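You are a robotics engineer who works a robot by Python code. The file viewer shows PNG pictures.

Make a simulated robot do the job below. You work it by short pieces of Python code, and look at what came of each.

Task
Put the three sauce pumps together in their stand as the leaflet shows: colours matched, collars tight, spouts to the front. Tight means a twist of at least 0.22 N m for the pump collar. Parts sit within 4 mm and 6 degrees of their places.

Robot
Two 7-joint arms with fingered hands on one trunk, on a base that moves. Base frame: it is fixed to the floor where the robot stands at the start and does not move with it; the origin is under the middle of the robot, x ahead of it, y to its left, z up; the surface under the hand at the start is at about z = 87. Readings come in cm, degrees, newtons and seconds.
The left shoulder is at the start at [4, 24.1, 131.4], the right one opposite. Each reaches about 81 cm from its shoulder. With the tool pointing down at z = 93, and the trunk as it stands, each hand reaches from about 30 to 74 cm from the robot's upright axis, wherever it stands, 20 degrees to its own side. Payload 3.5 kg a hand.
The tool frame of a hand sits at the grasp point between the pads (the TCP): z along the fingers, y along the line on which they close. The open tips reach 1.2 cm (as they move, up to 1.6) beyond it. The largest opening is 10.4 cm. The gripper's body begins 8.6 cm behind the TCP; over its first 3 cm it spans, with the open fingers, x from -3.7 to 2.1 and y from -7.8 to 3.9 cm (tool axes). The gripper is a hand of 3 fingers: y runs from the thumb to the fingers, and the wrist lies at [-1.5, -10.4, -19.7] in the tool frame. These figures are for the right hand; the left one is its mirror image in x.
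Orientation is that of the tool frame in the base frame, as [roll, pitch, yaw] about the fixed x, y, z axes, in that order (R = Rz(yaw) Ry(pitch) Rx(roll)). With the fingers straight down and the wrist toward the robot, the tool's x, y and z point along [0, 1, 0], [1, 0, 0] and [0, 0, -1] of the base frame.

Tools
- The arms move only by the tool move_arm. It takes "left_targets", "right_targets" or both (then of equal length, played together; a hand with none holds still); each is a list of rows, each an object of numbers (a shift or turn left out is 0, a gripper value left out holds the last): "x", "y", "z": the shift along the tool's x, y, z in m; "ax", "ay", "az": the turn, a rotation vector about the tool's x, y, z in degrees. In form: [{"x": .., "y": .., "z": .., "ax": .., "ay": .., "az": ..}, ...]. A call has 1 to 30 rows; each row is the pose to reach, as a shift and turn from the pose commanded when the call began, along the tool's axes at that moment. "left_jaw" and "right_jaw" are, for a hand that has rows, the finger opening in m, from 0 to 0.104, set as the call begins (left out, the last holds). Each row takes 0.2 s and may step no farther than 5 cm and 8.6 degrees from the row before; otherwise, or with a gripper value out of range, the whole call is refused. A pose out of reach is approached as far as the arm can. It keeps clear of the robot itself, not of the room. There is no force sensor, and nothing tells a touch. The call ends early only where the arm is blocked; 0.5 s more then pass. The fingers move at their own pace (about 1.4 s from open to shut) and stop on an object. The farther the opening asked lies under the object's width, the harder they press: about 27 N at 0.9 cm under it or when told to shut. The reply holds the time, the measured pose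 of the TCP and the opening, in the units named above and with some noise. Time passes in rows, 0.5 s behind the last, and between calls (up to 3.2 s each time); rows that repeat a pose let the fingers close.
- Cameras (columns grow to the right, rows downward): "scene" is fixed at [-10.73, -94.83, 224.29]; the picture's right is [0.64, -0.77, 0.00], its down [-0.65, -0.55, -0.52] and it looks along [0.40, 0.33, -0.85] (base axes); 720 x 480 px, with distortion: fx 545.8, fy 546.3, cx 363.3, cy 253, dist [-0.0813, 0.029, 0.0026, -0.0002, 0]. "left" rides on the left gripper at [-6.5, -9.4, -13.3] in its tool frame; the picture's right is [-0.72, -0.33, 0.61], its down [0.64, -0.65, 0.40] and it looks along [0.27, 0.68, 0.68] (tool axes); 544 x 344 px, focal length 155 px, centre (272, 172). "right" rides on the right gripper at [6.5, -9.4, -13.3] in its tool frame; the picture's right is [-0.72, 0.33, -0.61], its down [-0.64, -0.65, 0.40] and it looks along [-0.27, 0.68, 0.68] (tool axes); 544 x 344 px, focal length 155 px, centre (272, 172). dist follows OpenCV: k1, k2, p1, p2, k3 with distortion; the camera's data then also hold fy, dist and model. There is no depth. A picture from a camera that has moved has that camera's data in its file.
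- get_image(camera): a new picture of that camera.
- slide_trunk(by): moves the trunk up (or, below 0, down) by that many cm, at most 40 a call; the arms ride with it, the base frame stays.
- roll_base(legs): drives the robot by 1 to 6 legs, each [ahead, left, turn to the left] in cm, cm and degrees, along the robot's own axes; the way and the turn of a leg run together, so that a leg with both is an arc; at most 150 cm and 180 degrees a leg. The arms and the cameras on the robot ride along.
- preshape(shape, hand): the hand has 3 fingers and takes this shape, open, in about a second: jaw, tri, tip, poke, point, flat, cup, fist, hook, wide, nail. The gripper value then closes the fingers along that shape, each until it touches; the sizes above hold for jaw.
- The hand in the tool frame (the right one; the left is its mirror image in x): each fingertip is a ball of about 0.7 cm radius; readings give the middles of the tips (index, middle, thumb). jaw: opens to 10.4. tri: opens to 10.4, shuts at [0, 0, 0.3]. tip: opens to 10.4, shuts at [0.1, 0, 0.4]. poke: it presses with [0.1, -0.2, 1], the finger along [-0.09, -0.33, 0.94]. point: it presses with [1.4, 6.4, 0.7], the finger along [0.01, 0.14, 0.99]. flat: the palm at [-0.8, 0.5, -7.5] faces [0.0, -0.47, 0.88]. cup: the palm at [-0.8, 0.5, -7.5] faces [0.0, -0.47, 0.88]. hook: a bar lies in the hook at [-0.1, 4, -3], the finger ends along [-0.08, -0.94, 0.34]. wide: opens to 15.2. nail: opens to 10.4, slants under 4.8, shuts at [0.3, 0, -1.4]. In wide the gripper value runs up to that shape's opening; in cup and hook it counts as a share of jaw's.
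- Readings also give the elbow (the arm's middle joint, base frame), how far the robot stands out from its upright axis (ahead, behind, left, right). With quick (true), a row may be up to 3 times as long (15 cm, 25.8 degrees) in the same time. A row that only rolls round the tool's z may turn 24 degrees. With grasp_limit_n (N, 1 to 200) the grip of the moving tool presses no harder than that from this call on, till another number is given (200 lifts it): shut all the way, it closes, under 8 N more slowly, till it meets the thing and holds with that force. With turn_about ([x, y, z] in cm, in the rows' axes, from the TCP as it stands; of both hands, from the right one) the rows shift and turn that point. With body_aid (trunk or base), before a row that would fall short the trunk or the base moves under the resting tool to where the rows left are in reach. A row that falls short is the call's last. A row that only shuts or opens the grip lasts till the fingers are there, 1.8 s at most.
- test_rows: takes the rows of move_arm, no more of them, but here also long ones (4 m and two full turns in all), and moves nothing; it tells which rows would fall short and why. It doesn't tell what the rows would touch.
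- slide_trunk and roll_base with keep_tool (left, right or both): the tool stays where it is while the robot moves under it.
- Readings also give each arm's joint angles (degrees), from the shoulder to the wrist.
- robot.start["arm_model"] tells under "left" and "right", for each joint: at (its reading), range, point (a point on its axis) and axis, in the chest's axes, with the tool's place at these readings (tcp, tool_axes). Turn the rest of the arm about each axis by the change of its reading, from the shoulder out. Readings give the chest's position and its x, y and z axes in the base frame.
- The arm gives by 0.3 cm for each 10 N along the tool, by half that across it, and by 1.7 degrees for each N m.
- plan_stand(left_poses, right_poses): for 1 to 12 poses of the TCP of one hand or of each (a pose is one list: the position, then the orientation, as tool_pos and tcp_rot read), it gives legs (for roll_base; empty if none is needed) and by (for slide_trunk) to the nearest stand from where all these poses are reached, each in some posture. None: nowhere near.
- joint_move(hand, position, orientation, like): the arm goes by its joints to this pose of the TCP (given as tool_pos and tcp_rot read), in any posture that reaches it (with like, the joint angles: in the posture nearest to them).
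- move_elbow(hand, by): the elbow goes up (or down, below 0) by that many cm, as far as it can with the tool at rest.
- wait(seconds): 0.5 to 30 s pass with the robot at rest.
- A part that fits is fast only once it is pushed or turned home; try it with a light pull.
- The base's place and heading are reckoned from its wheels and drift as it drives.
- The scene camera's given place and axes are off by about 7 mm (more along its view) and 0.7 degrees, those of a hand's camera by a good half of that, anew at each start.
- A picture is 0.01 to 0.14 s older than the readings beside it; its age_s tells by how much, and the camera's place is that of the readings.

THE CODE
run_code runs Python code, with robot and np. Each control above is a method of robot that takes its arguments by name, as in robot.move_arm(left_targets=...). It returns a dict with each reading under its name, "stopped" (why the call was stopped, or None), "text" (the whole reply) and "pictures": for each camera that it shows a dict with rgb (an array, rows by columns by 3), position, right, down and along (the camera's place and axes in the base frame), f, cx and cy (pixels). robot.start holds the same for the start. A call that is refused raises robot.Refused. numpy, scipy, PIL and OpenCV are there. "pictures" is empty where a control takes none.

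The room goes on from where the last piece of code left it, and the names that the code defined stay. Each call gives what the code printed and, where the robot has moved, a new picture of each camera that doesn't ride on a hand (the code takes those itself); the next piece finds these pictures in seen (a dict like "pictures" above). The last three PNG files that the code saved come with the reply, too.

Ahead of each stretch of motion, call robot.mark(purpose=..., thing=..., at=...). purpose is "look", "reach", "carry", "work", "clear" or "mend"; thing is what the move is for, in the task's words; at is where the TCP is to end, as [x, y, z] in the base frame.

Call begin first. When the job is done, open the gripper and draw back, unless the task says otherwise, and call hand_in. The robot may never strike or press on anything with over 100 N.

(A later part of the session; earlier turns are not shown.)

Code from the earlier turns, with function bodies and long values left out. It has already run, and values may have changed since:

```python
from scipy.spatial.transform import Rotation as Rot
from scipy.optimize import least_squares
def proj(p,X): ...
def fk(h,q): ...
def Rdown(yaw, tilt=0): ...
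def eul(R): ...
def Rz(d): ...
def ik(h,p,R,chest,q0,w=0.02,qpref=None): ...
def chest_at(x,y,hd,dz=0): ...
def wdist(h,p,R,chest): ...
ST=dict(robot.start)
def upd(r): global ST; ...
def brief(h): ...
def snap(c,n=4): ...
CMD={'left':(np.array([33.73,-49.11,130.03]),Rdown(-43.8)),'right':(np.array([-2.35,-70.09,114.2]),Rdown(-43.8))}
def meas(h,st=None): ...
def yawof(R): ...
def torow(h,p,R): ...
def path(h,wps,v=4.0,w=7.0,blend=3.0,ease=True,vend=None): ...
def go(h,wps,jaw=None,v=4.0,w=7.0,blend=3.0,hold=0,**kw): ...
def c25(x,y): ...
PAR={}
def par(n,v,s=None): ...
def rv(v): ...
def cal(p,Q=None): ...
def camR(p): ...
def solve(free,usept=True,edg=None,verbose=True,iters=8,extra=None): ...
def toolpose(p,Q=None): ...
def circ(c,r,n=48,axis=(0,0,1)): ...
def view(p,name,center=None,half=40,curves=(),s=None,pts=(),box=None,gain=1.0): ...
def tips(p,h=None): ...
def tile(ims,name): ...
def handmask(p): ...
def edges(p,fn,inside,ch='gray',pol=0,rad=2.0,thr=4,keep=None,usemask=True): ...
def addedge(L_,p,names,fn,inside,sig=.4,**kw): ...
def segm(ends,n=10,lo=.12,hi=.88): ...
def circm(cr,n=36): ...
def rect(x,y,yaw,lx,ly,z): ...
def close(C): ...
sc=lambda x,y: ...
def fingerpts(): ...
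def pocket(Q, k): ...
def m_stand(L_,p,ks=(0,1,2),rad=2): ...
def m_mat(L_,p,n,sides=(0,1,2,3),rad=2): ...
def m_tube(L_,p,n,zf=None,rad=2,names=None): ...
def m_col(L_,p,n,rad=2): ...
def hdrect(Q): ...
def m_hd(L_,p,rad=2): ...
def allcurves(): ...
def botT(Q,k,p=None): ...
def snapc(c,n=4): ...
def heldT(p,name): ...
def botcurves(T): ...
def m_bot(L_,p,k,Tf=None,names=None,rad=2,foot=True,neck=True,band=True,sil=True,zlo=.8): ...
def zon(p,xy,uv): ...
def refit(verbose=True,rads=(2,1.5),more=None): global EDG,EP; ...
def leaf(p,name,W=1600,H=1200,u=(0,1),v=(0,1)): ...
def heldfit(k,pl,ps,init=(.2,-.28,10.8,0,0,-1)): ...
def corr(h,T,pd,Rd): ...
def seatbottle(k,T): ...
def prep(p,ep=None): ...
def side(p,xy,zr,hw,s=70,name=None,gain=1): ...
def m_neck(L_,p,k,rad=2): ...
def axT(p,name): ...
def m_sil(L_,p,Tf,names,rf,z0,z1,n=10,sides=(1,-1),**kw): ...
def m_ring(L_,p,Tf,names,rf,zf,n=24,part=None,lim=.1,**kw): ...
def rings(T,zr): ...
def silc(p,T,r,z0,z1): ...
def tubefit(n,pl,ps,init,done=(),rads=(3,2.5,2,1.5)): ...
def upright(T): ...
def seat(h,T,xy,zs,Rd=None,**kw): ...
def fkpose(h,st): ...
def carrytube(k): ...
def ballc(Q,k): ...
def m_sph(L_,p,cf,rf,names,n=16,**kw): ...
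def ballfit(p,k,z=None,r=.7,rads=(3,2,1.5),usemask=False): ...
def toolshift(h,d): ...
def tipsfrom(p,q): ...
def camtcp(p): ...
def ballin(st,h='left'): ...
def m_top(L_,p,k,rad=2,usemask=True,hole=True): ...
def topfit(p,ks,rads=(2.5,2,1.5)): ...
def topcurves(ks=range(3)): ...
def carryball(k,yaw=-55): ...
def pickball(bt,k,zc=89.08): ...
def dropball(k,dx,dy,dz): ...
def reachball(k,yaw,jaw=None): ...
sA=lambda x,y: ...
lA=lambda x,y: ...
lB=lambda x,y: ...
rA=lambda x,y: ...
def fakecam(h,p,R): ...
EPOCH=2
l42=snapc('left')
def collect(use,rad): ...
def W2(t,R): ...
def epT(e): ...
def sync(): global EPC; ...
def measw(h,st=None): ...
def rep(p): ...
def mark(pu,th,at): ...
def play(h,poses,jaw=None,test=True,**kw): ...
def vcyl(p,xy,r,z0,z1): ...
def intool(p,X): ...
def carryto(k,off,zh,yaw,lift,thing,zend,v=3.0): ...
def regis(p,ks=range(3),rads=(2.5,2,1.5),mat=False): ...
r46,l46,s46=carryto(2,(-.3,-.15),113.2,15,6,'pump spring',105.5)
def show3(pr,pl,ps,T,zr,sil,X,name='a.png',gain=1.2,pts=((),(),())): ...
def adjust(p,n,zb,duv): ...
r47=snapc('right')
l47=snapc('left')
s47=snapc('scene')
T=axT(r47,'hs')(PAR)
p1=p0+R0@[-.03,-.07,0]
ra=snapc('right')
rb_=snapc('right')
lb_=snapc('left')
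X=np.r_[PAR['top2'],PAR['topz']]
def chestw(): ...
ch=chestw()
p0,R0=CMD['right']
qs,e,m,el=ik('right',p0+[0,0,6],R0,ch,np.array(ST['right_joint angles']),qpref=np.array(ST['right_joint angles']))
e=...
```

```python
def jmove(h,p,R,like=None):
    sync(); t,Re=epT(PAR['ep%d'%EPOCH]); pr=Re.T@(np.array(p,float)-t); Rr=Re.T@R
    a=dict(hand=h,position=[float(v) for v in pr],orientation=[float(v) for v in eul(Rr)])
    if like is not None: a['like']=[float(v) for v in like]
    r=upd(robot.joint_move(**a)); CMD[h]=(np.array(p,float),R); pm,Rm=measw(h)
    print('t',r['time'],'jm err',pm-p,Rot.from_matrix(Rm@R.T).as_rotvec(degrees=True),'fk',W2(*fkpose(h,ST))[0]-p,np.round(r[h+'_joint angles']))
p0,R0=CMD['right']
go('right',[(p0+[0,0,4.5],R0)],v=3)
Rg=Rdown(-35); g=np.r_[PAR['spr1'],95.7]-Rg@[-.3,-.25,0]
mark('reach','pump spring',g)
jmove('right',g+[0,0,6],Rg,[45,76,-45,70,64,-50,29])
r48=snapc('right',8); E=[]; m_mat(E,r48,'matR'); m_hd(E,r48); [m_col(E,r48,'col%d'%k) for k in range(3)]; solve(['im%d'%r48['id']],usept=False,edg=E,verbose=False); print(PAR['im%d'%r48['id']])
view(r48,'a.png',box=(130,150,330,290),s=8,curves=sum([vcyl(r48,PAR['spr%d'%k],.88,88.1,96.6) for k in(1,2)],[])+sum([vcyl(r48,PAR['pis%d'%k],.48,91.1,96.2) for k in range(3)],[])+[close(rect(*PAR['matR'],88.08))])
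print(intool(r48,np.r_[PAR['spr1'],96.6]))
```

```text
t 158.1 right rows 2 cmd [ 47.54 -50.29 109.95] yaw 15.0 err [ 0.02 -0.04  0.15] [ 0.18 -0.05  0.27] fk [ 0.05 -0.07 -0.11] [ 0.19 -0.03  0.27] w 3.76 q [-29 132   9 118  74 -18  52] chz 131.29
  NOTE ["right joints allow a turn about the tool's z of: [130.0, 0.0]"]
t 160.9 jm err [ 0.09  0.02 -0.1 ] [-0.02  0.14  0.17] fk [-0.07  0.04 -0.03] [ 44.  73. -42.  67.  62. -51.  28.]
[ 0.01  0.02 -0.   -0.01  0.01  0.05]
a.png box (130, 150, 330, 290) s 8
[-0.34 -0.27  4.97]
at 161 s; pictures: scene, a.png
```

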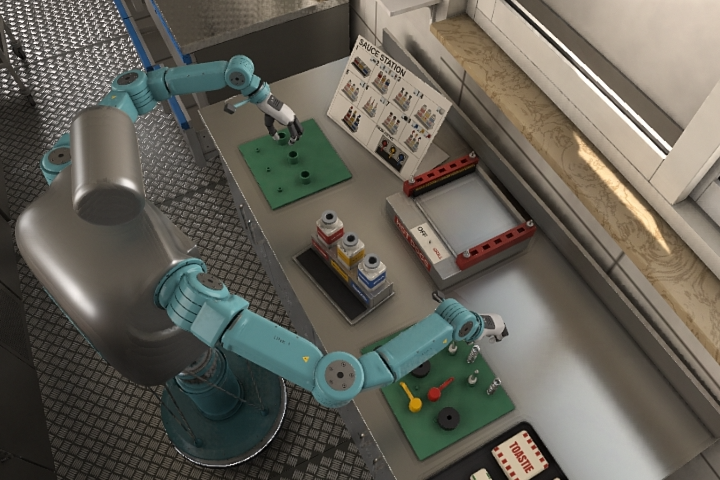

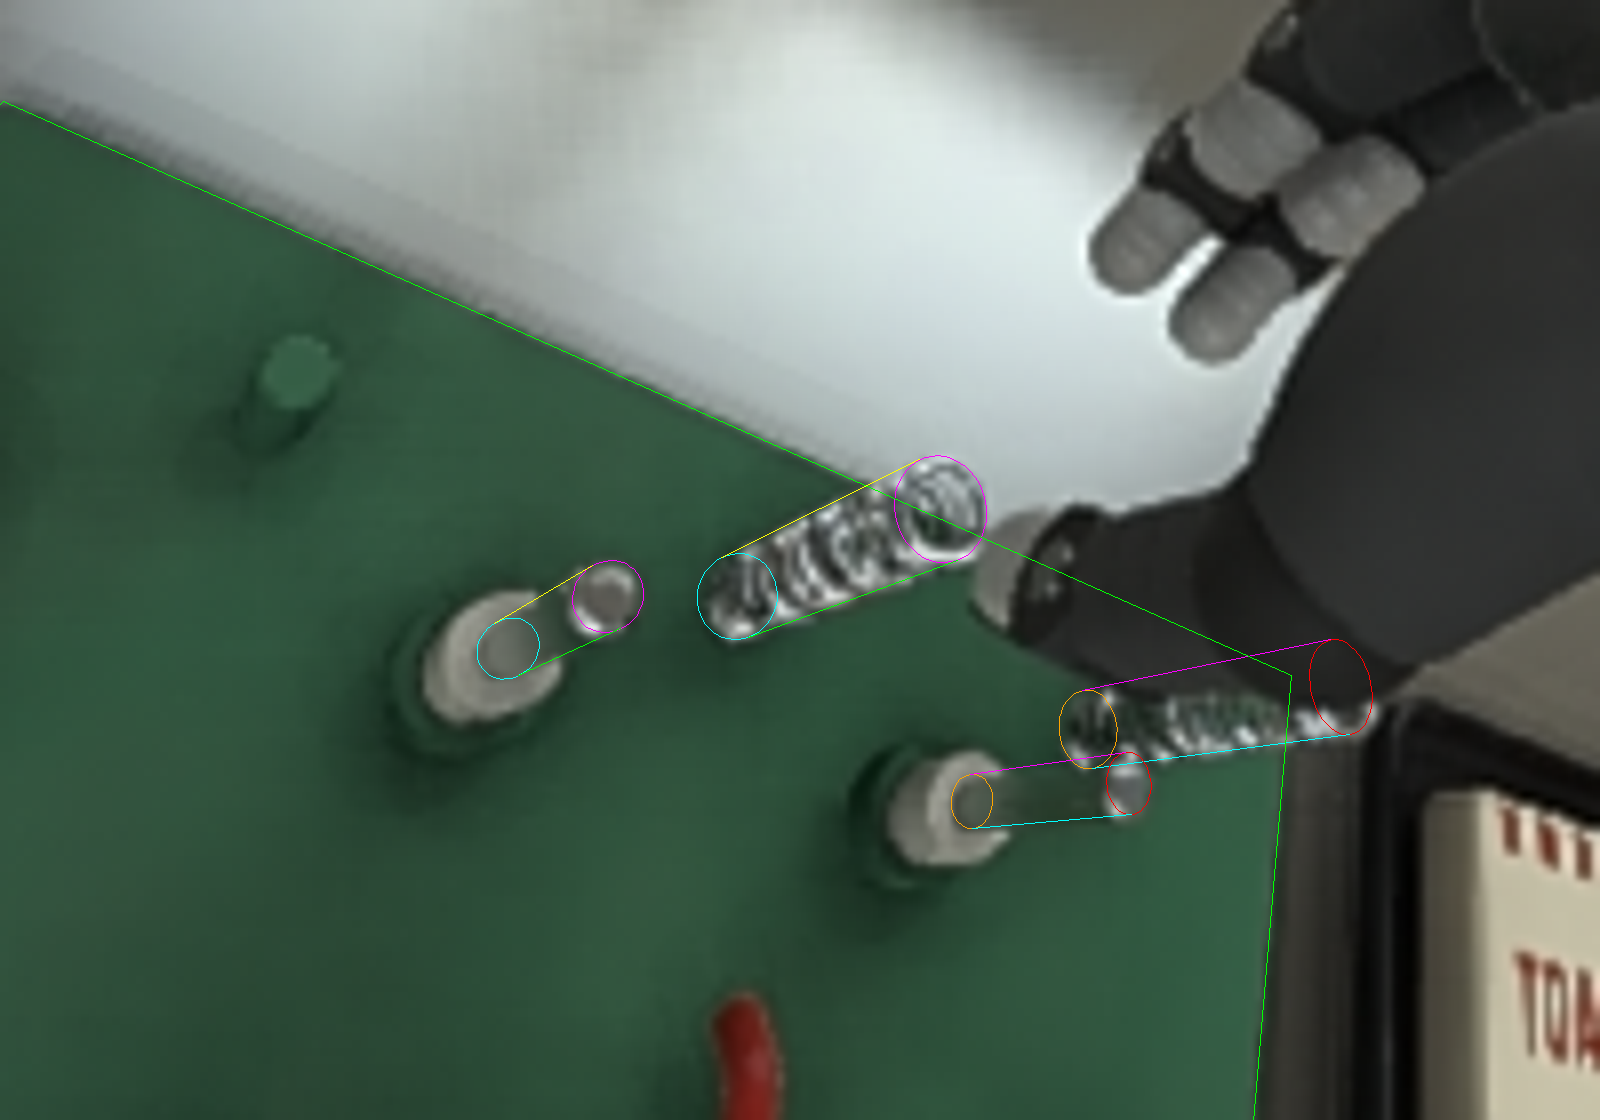

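```python
def pickspring(k,p):
    st_=intool(p,np.r_[PAR['spr%d'%k],96.6]); p0,R0=CMD['right']; p1=p0+R0@[st_[0]+.3,st_[1]+.25,0]
    go('right',[(np.r_[p1[:2],95.7],R0)],v=2.2)
    play('right',[CMD['right']]*2,jaw=0,grasp_limit_n=6); print(ST['right_fingertips'],ballin(ST,'right'))
def hover(k,n,lift=7,yaw=10):
    pr,pl,ps=carryto(k,(-.35,-.28),113.2,yaw,lift,'pump spring',105.5)
    regis(pr); regis(pl,mat=True); c=ballin(ST,'right')[0]
    par(n,[-.35,-.3,0,0,0],[.3,.3,.05,4,4]); T=axT(pr,n)(PAR)
    show3(pr,pl,ps,T,[(.9,.88),(-7.55,.88)],[(.88,-7.55,.9)],np.r_[PAR['top%d'%k],106.5]); return pr,pl,ps
pickspring(1,r48)
r49,l49,s49=hover(1,'hs1')
```

```text
t 162.2 right rows 4 cmd [ 48.58 -83.98  95.7 ] yaw -35.0 err [-0.11  0.01 -0.01] [0.06 0.08 0.07] fk [-0.07  0.03 -0.05] [0.01 0.08 0.12] w 3.76 q [ 40  68 -43  61  60 -43  27] chz 131.35
  NOTE ["right joints allow a turn about the tool's z of: [70.0, -40.0]"]
t 163.9 right rows 2 cmd [ 48.58 -83.98  95.7 ] yaw -35.0 err [-0.11  0.    0.02] [-0.08  0.06  0.07] fk [-0.07  0.01  0.03] [-0.01  0.03  0.08] w 0.64 q [ 40  68 -43  61  60 -43  27] chz 131.35
  NOTE ["right joints allow a turn about the tool's z of: [70.0, -40.0]"]
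[[0.62, 0.78, 0.42], [-1.12, 1.0, 0.56], [0.1, -1.59, 0.26]] (array([-0.39, -0.24]), np.float64(1.437321850100324))
t 168.6 right rows 21 cmd [ 49.02 -41.6  113.2 ] yaw 10.0 err [ 0.06  0.17 -0.12] [-0.2  -0.03 -0.23] fk [ 0.02  0.03 -0.  ] [-0.1  -0.03 -0.2 ] w 0.67 q [ 61  53 -46 121  55 -87  42] chz 131.4
  NOTE ["right joints allow a turn about the tool's z of: [150.0, -200.0]"]
[[0.62, 0.78, 0.42], [-1.12, 1.0, 0.56], [0.1, -1.59, 0.26]] (array([-0.39, -0.24]), np.float64(1.437321850100324))
at 169 s; pictures: scene, a.png
```

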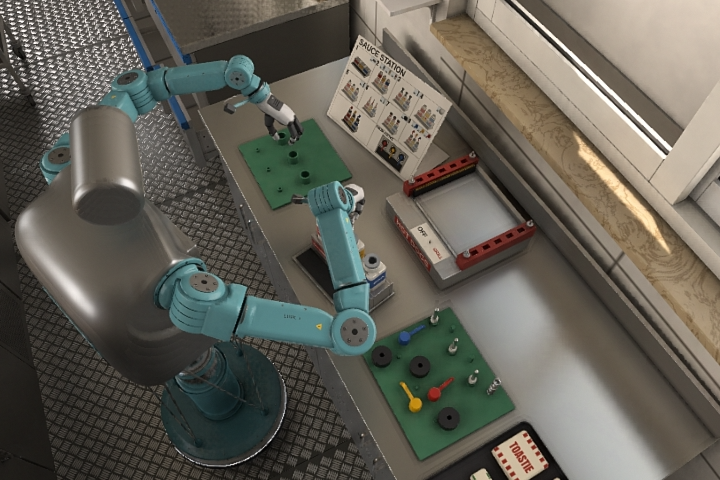

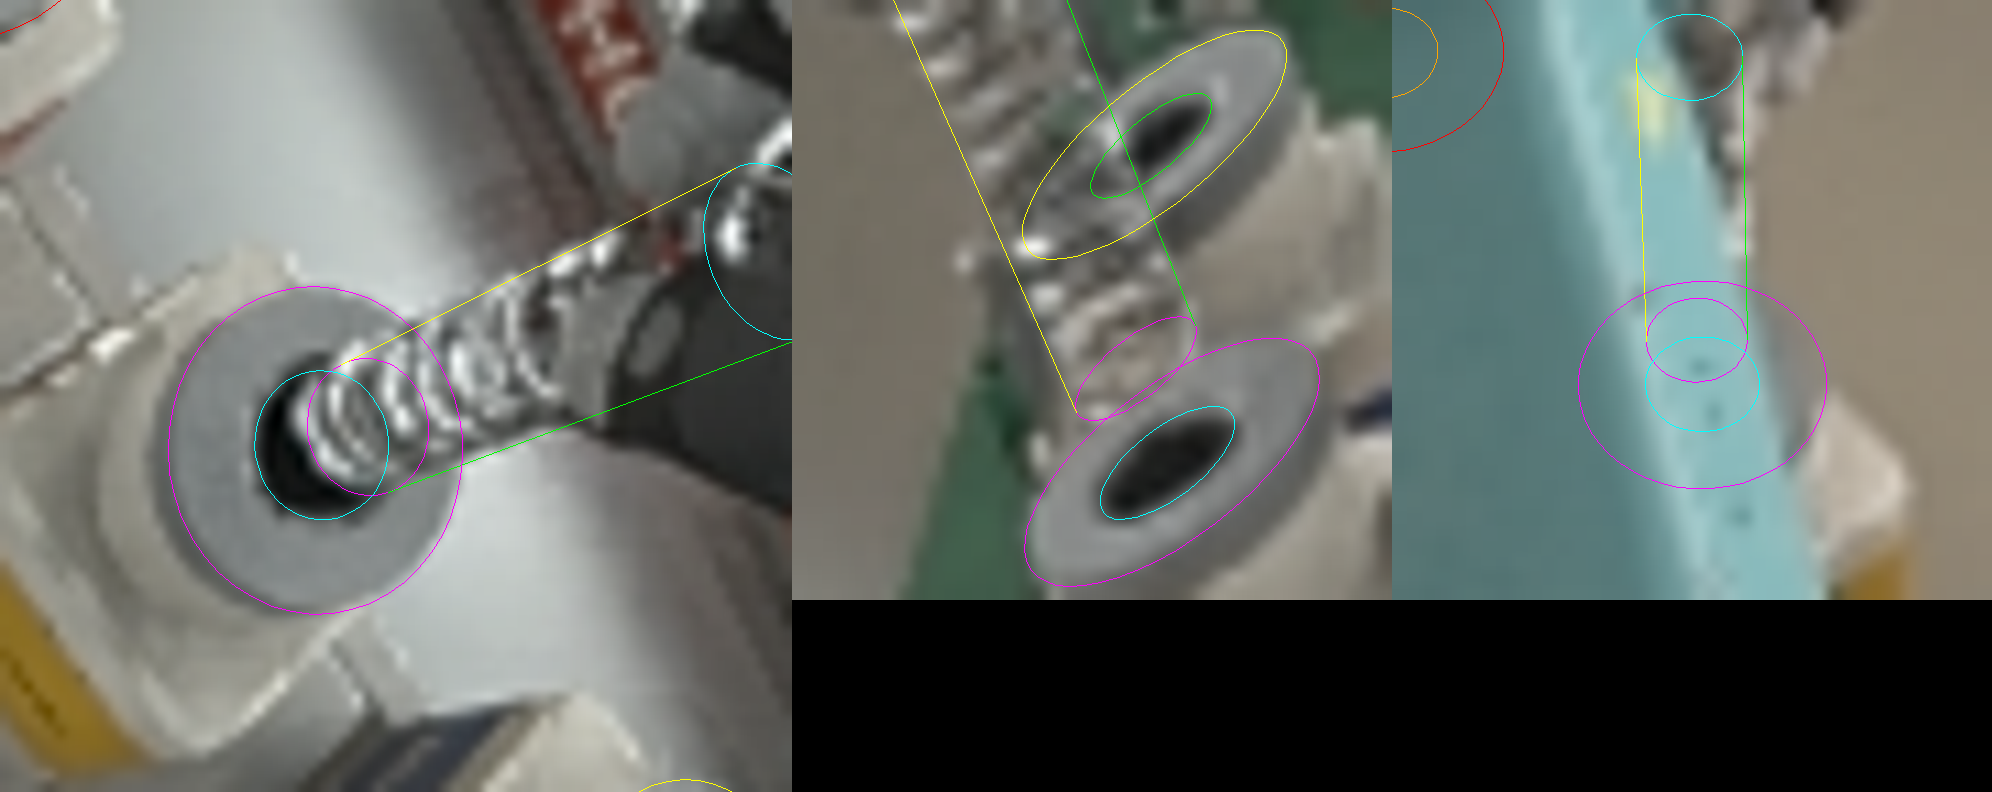

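```python
def diffim(p,q,g=4):
    d=dict(p); a=p['f32']; b=q['f32']; b=b*(np.median(a[:140,280:420])/np.median(b[:140,280:420])); d['rgb']=np.clip(np.abs(a-b)*g,0,255).astype(np.uint8); return d
T=axT(r49,'hs1')(PAR); X=np.r_[PAR['top1'],107.5]; cv=rings(T,[(-7.55,.88)])+silc(l49,T,.88,-7.55,.9)
tile([view(l49,None,center=X,half=28,s=16,gain=1.2),view(diffim(l49,l42),None,center=X,half=28,s=16,curves=cv+topcurves([1]))],'a.png')
tile([side(l49,T[0][:2],(102,114),2.5,80),side(diffim(l49,l42),T[0][:2],(102,114),2.5,80),side(r49,T[0][:2],(102,114),2.5,80),side(r46,axT(r46,'hs')(PAR)[0][:2],(102,114),2.5,80)],'b.png'); print(T[0])
```

```text
[ 48.71 -41.95 113.18]
at 169 s; pictures: a.png, b.png
```

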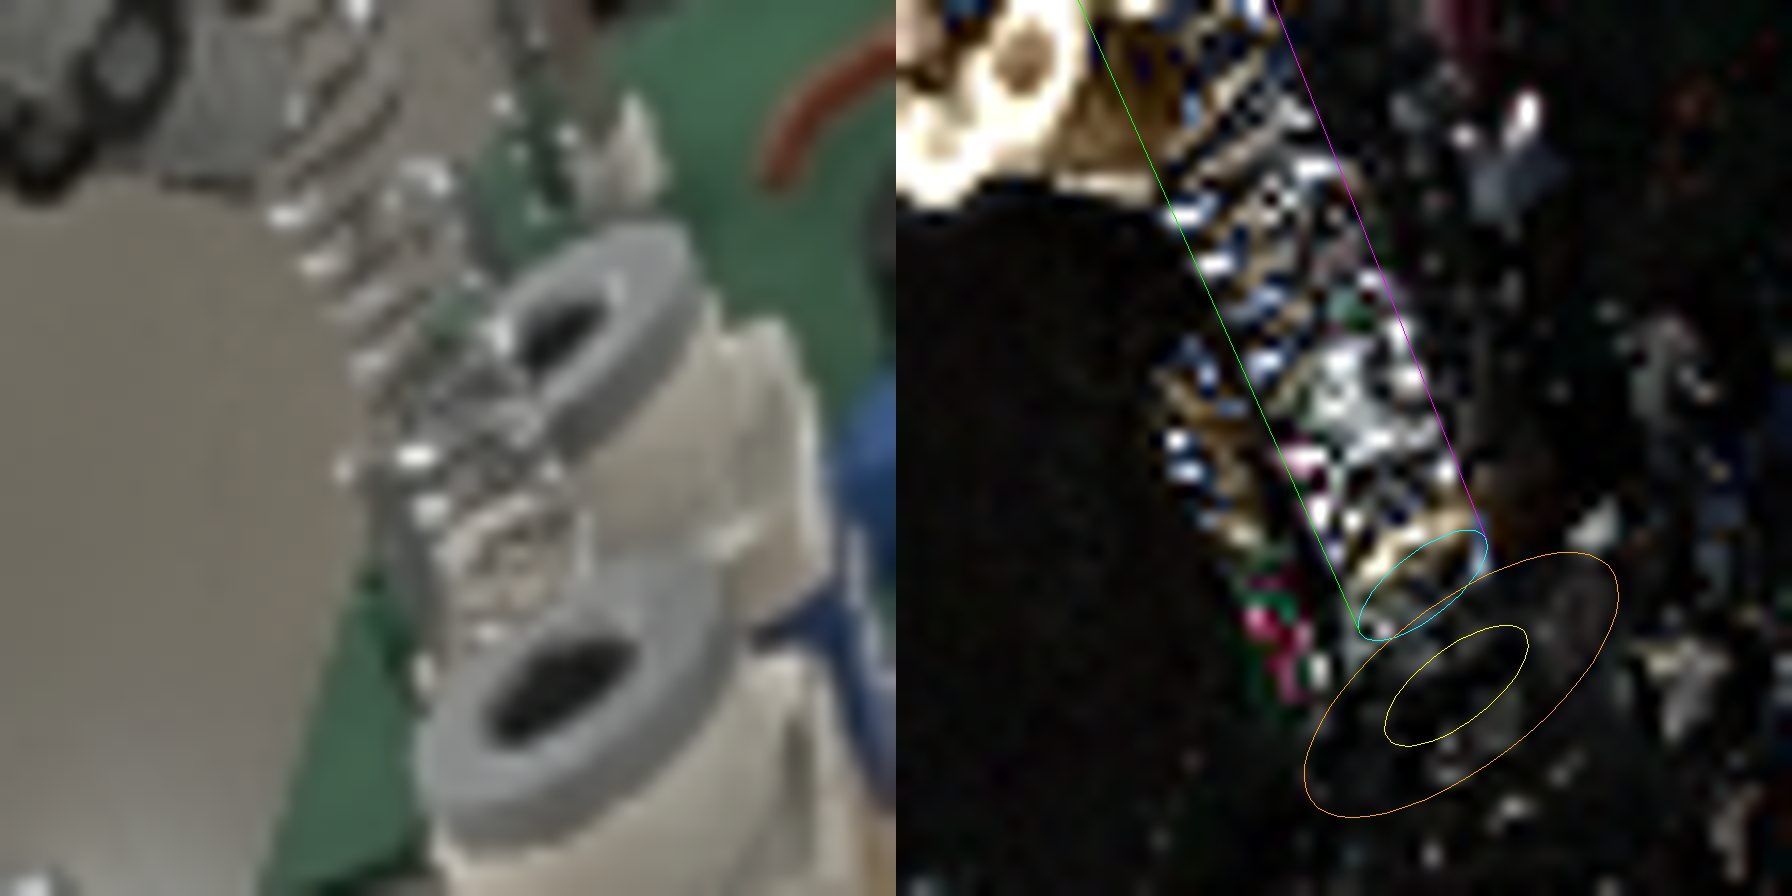

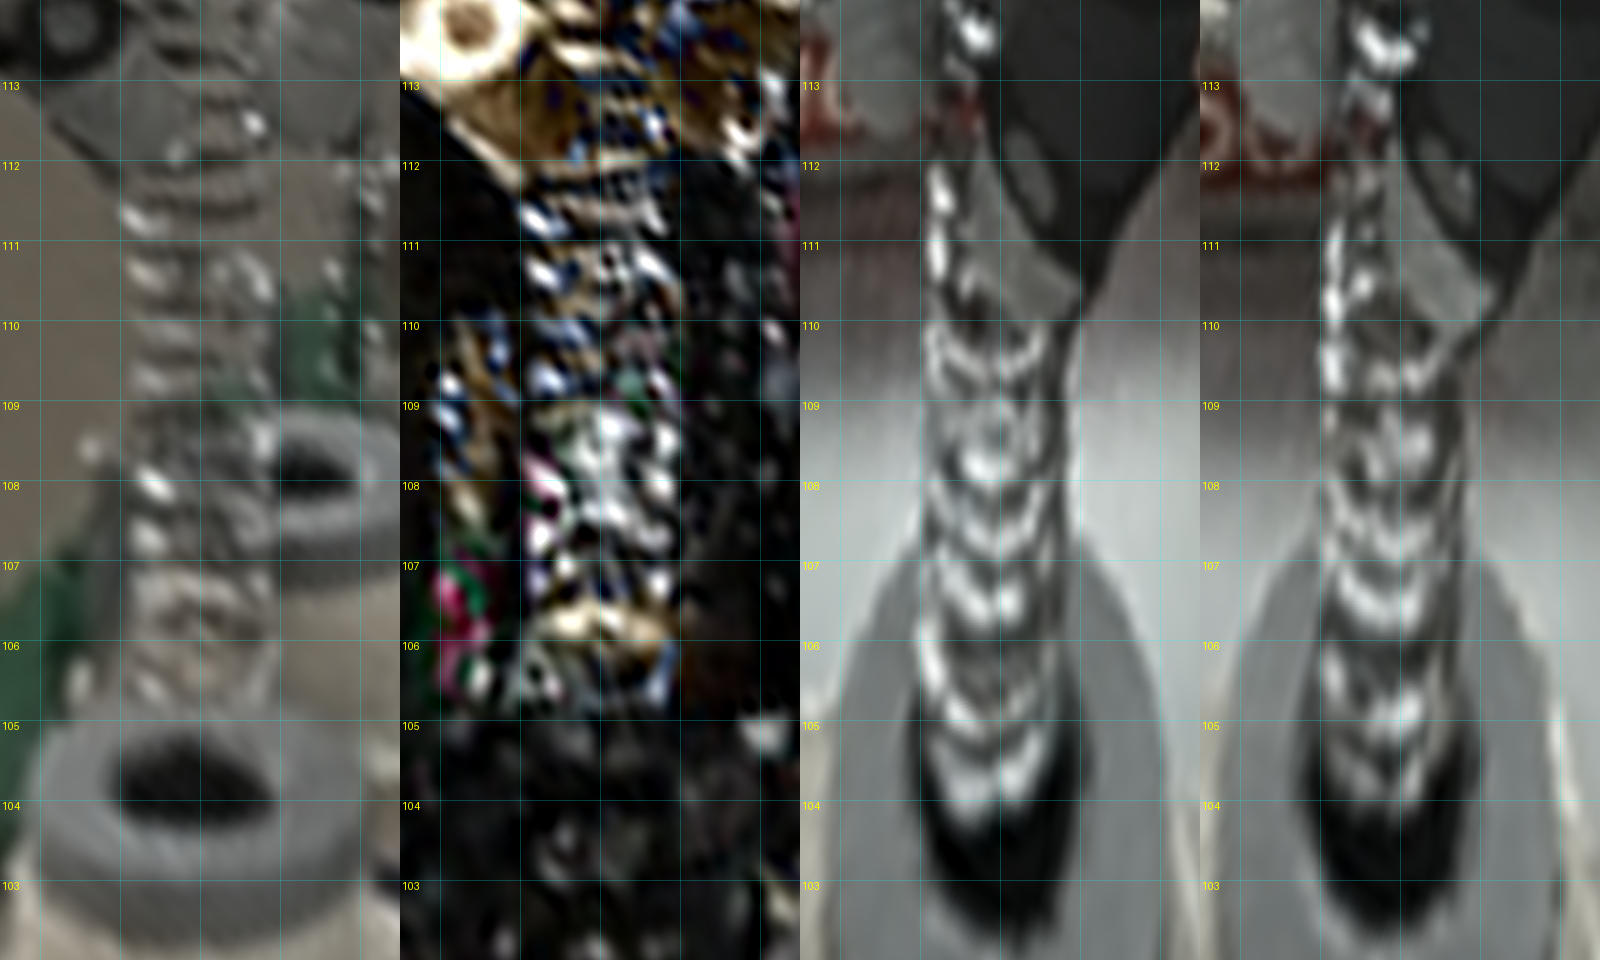

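```python
def feedspring(k,pr,n,duv):
    T=adjust(pr,n,-7.55,duv); print(PAR[n],T[0]-7.55*T[1][:,2],PAR['top%d'%k],T[1][:,2]*57.3)
    seat('right',T,PAR['top%d'%k],(112.5,111.8,111.1,110.2,108.8,107.3,106.1,105.45))
    ra=snapc('right')
    T2=axT(ra,n)(PAR); ok=abs(measw('right')[0][2]-CMD['right'][0][2])<.3
    if not ok: print('BLOCKED?'); view(ra,'a.png',box=(215,165,305,245),s=11,gain=1.3); return False
    mark('clear','pump spring',CMD['right'][0])
    go('right',[CMD['right']],jaw=3.8)
    rb_=snapc('right')
    tile([view(ra,None,box=(235,175,295,235),s=11,gain=1.3),view(rb_,None,box=(235,175,295,235),s=11,gain=1.4)],'a.png'); return True
def leave(g,Rg,zup,jaw=None,stop=5,ztrav=None):
    """up from the pump, across, and down to `stop` cm over g"""
    p0,R0=CMD['right']; d=(g-p0)[:2]; f=np.clip((-57-p0[1])/d[1],0,.9); y0=yawof(R0); y1=yawof(Rg)
    go('right',[(np.r_[p0[:2],zup],R0),(np.r_[p0[:2]+f*d,zup],Rdown(y0+f*(y1-y0))),(g+[0,0,stop+3],Rg),(g+[0,0,stop],Rg)],blend=2.5,jaw=jaw)
def regmat(p,cols=range(3)):
    for rad in(2,1.5):
        E=[]; m_mat(E,p,'matR',rad=rad); m_hd(E,p,rad); [m_col(E,p,'col%d'%k,rad) for k in cols]; solve(['im%d'%p['id']],usept=False,edg=E,verbose=False)
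    print(PAR['im%d'%p['id']])
if feedspring(1,r49,'hs1',[-.8,-.55]):
    Rg=Rdown(-45); g=np.r_[PAR['spr2'],95.7]-Rg@[-.3,-.25,0]
    mark('reach','pump spring',g); leave(g,Rg,108.5,stop=4)
    r50=snapc('right',8); regmat(r50)
    view(r50,'b.png',box=(130,150,330,290),s=8,curves=vcyl(r50,PAR['spr2'],.88,88.1,96.6)+sum([vcyl(r50,PAR['pis%d'%k],.48,91.1,96.2) for k in range(1,3)],[])+[close(rect(*PAR['matR'],88.08))])
    print(intool(r50,np.r_[PAR['spr2'],96.6]))
```

```text
[-0.35 -0.3   0.    0.03  1.12] [ 48.68 -41.83 105.63] [ 48.8  -41.99] [ 0.25 -0.95 57.29]
t 170.6 right rows 8 cmd [ 49.11 -41.64 105.47] yaw 10.0 err [ 0.02  0.04 -0.02] [-0.15  0.15  0.07] fk [ 0.05 -0.01  0.01] [-0.11 -0.01  0.09] w 0.67 q [ 51  53 -50 120  45 -78  42] chz 131.4
  NOTE ["right joints allow a turn about the tool's z of: [130.0, -200.0]"]
t 172.1 right rows 1 cmd [ 49.11 -41.64 105.47] yaw 10.0 err [0.01 0.05 0.  ] [-0.15  0.15  0.07] fk [ 0.05 -0.01  0.01] [-0.11 -0.01  0.09] w 3.93 q [ 51  53 -50 120  45 -78  42] chz 131.4
  NOTE ["right joints allow a turn about the tool's z of: [130.0, -200.0]"]
t 175.7 right rows 16 cmd [ 45.04 -92.83  99.7 ] yaw -45.0 err [ 0.01  0.07 -0.09] [ 0.21  0.07 -0.03] fk [-0.13 -0.03 -0.03] [ 0.16  0.16 -0.02] w 3.98 q [ 47  68 -38  43  64 -48  15] chz 131.57
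  NOTE ["right joints allow a turn about the tool's z of: [50.0, -10.0]"]
[ 0.03  0.02 -0.03  0.02 -0.01  0.12]
b.png box (130, 150, 330, 290) s 8
[-0.33 -0.26  2.97]
at 176 s; pictures: scene, a.png, b.png
```

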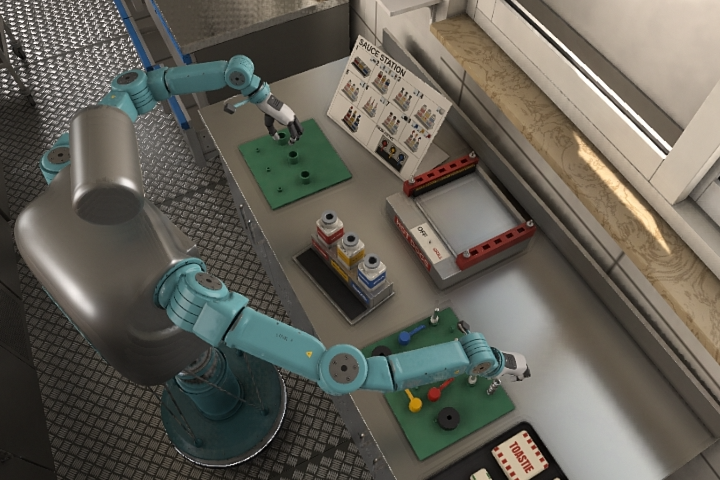

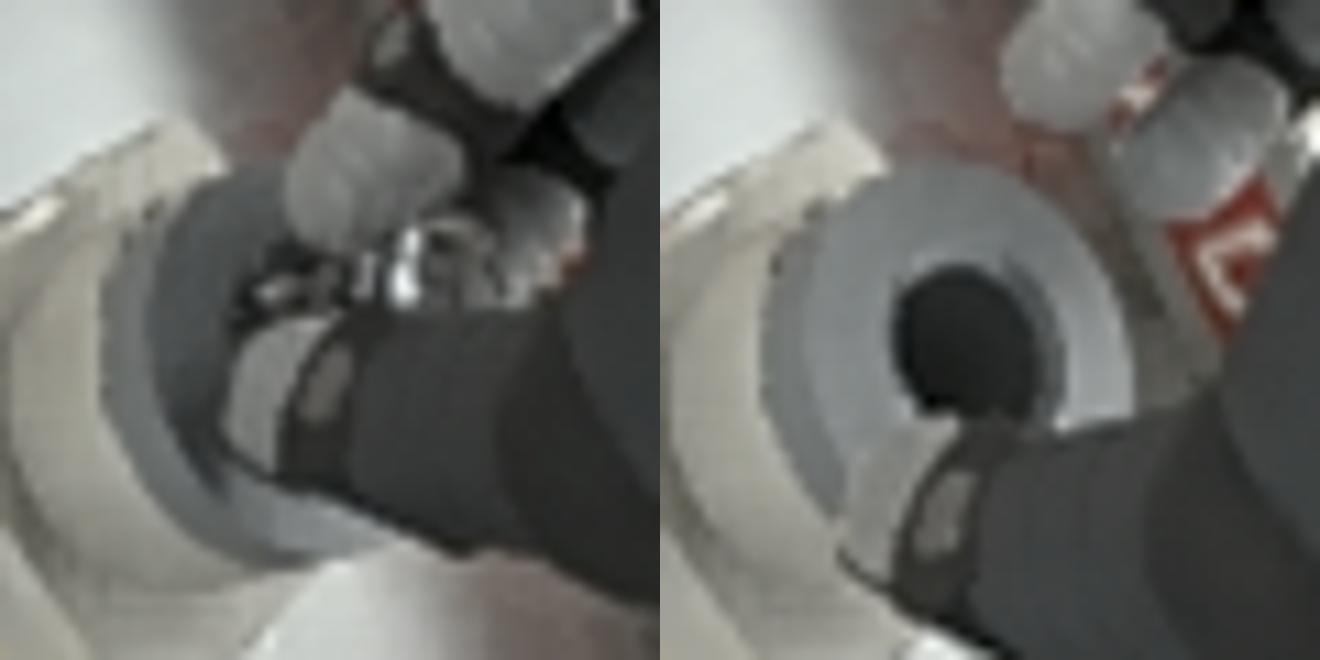

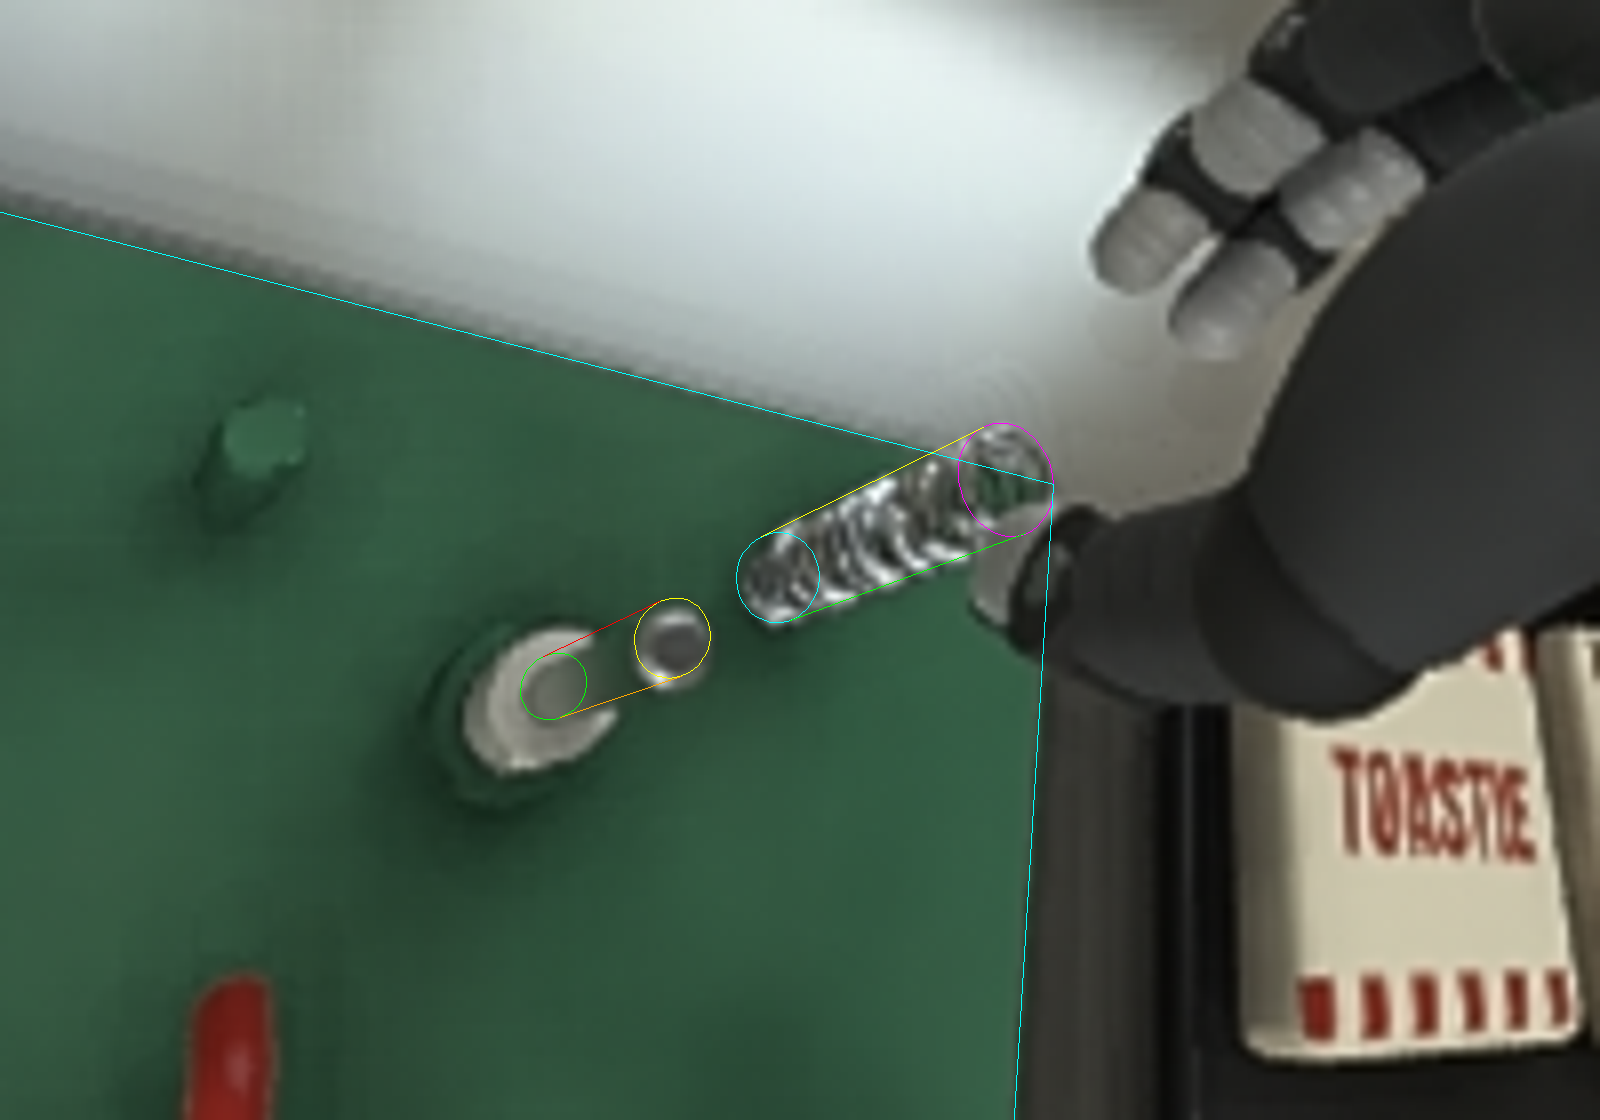

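```python
PAR['spr2']=PAR['spr2']+(CMD['right'][1]@[-.05,-.05,0])[:2]
pickspring(2,r50)
r51,l51,s51=hover(0,'hs2',lift=7.5,yaw=12)
T=axT(r51,'hs2')(PAR)
tile([side(l51,T[0][:2],(102,114),2.5,80),side(diffim(l51,l42),T[0][:2],(102,114),2.5,80),side(r51,T[0][:2],(102,114),2.5,80),side(r46,axT(r46,'hs')(PAR)[0][:2],(102,114),2.5,80)],'b.png'); print(T[0])
```

```text
t 176.5 right rows 2 cmd [ 44.94 -92.84  95.7 ] yaw -45.0 err [ 0.06  0.03 -0.07] [ 0.21  0.07 -0.03] fk [-0.1  -0.05 -0.01] [ 0.18  0.16 -0.05] w 3.98 q [ 46  63 -37  35  65 -42  11] chz 131.57
  NOTE ["right joints allow a turn about the tool's z of: [40.0, 0.0]"]
t 178.4 right rows 2 cmd [ 44.94 -92.84  95.7 ] yaw -45.0 err [ 0.06  0.03 -0.03] [ 0.14  0.14 -0.03] fk [-0.08 -0.05  0.01] [0.06 0.19 0.  ] w 0.95 q [ 46  63 -37  35  65 -42  11] chz 131.57
  NOTE ["right joints allow a turn about the tool's z of: [40.0, 0.0]"]
[[0.58, 0.85, 0.43], [-1.08, 1.16, 0.33], [0.03, -1.53, 0.26]] (array([-0.47, -0.16]), np.float64(1.4563227237605785))
t 184.2 right rows 27 cmd [ 50.62 -32.48 113.2 ] yaw 12.0 err [ 0.03  0.11 -0.05] [-0.17 -0.14  0.07] fk [0.06 0.06 0.01] [-0.24 -0.07  0.  ] w 0.85 q [ 66  36 -53 117  48 -93  48] chz 131.32
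  NOTE ["right joints allow a turn about the tool's z of: [150.0, -200.0]"]
[[0.64, 0.86, 0.4], [-1.16, 1.07, 0.53], [-0.01, -1.59, 0.28]] (array([-0.39, -0.18]), np.float64(1.463956196165028))
[ 50.32 -32.87 113.11]
at 184 s; pictures: scene, a.png, b.png
```

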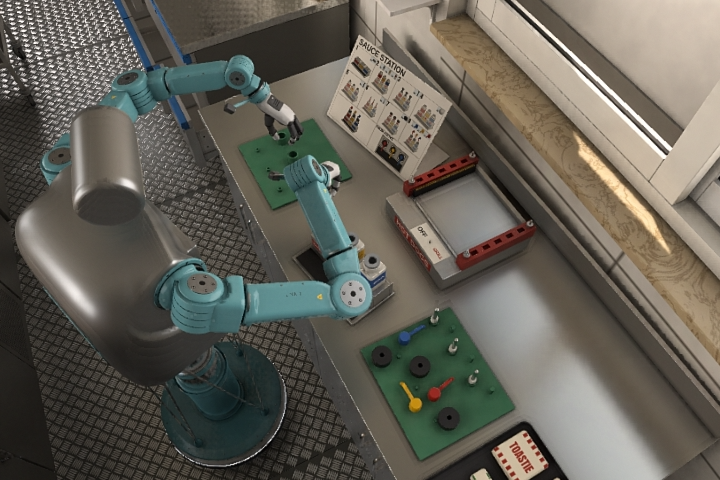

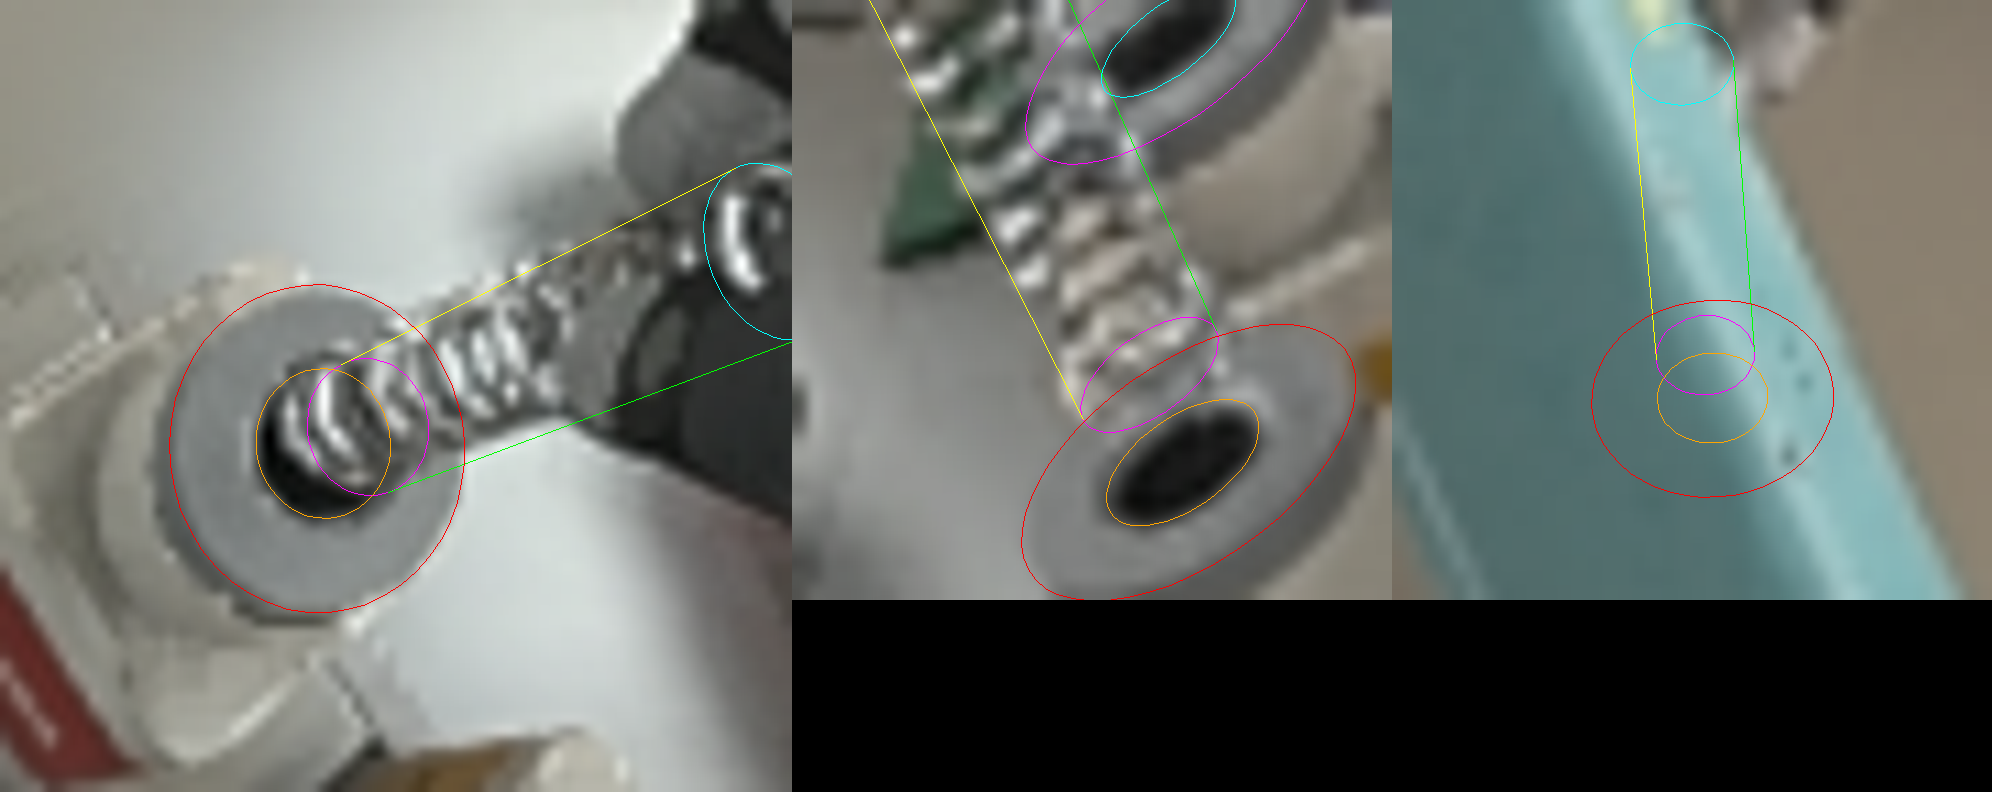

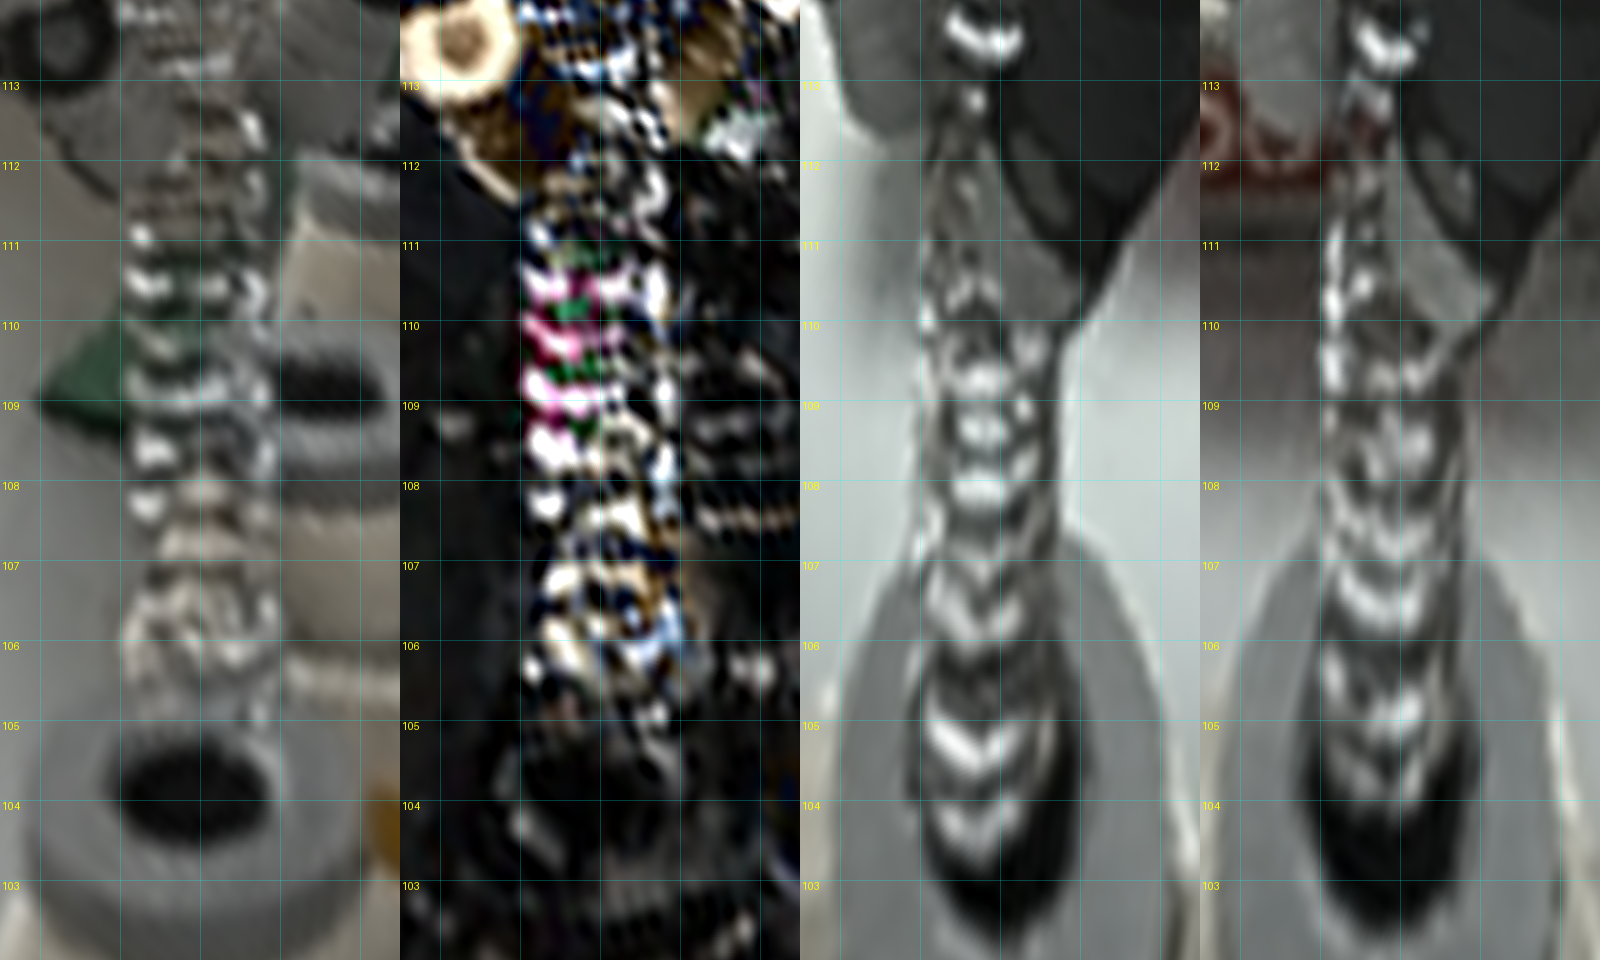

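```python
ft=T[0]-7.55*T[1][:,2]; duv=proj(cal(r51),ft+[-.06,.28,0])[0]-proj(cal(r51),ft)[0]; print(duv)
if feedspring(0,r51,'hs2',duv):
    Rg=Rdown(-25); g=np.r_[PAR['pis0'],95.0]-Rg@[-.25,-.1,0]
    mark('reach','pump piston',g); leave(g,Rg,108.5,stop=4)
    r52=snapc('right',8); regmat(r52); s52=snapc('scene',8)
    view(r52,'b.png',box=(190,150,330,290),s=8,curves=sum([vcyl(r52,PAR['pis%d'%k],.48,91.1,96.2)+vcyl(r52,PAR['pis%d'%k],.95,89.5,91.1) for k in range(3)],[])+[close(rect(*PAR['matR'],88.08))])
```

```text
[-1.54 -1.11]
[-0.35 -0.3   0.    0.02  2.19] [ 50.26 -32.6  105.56] [ 50.42 -32.89] [ 0.42 -2.04 57.26]
t 186.2 right rows 8 cmd [ 50.72 -32.5  105.53] yaw 12.0 err [ 0.06 -0.05  0.13] [ 0.01 -0.11 -0.03] fk [ 0.04 -0.14 -0.03] [-0.14 -0.13 -0.09] w 0.78 q [ 59  38 -60 115  38 -85  49] chz 131.43
  NOTE ["right joints allow a turn about the tool's z of: [130.0, -200.0]"]
t 187.7 right rows 1 cmd [ 50.72 -32.5  105.53] yaw 12.0 err [ 0.05 -0.04  0.15] [ 0.03 -0.21 -0.02] fk [ 0.05 -0.09  0.03] [ 0.04 -0.16 -0.05] w 3.69 q [ 59  38 -60 115  38 -85  49] chz 131.43
  NOTE ["right joints allow a turn about the tool's z of: [130.0, -200.0]"]
t 190.8 right rows 13 cmd [ 50.9  -69.83  99.  ] yaw -25.0 err [-0.02 -0.07 -0.1 ] [ 0.19 -0.31  0.17] fk [ 0.11 -0.09 -0.09] [ 0.16 -0.18  0.37] w 3.83 q [ 40  71 -46  90  49 -54  46] chz 131.38
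  NOTE ["right joints allow a turn about the tool's z of: [110.0, -80.0]"]
[ 0.07 -0.05  0.05  0.05 -0.08 -0.01]
b.png box (190, 150, 330, 290) s 8
at 191 s; pictures: scene, a.png, b.png
```

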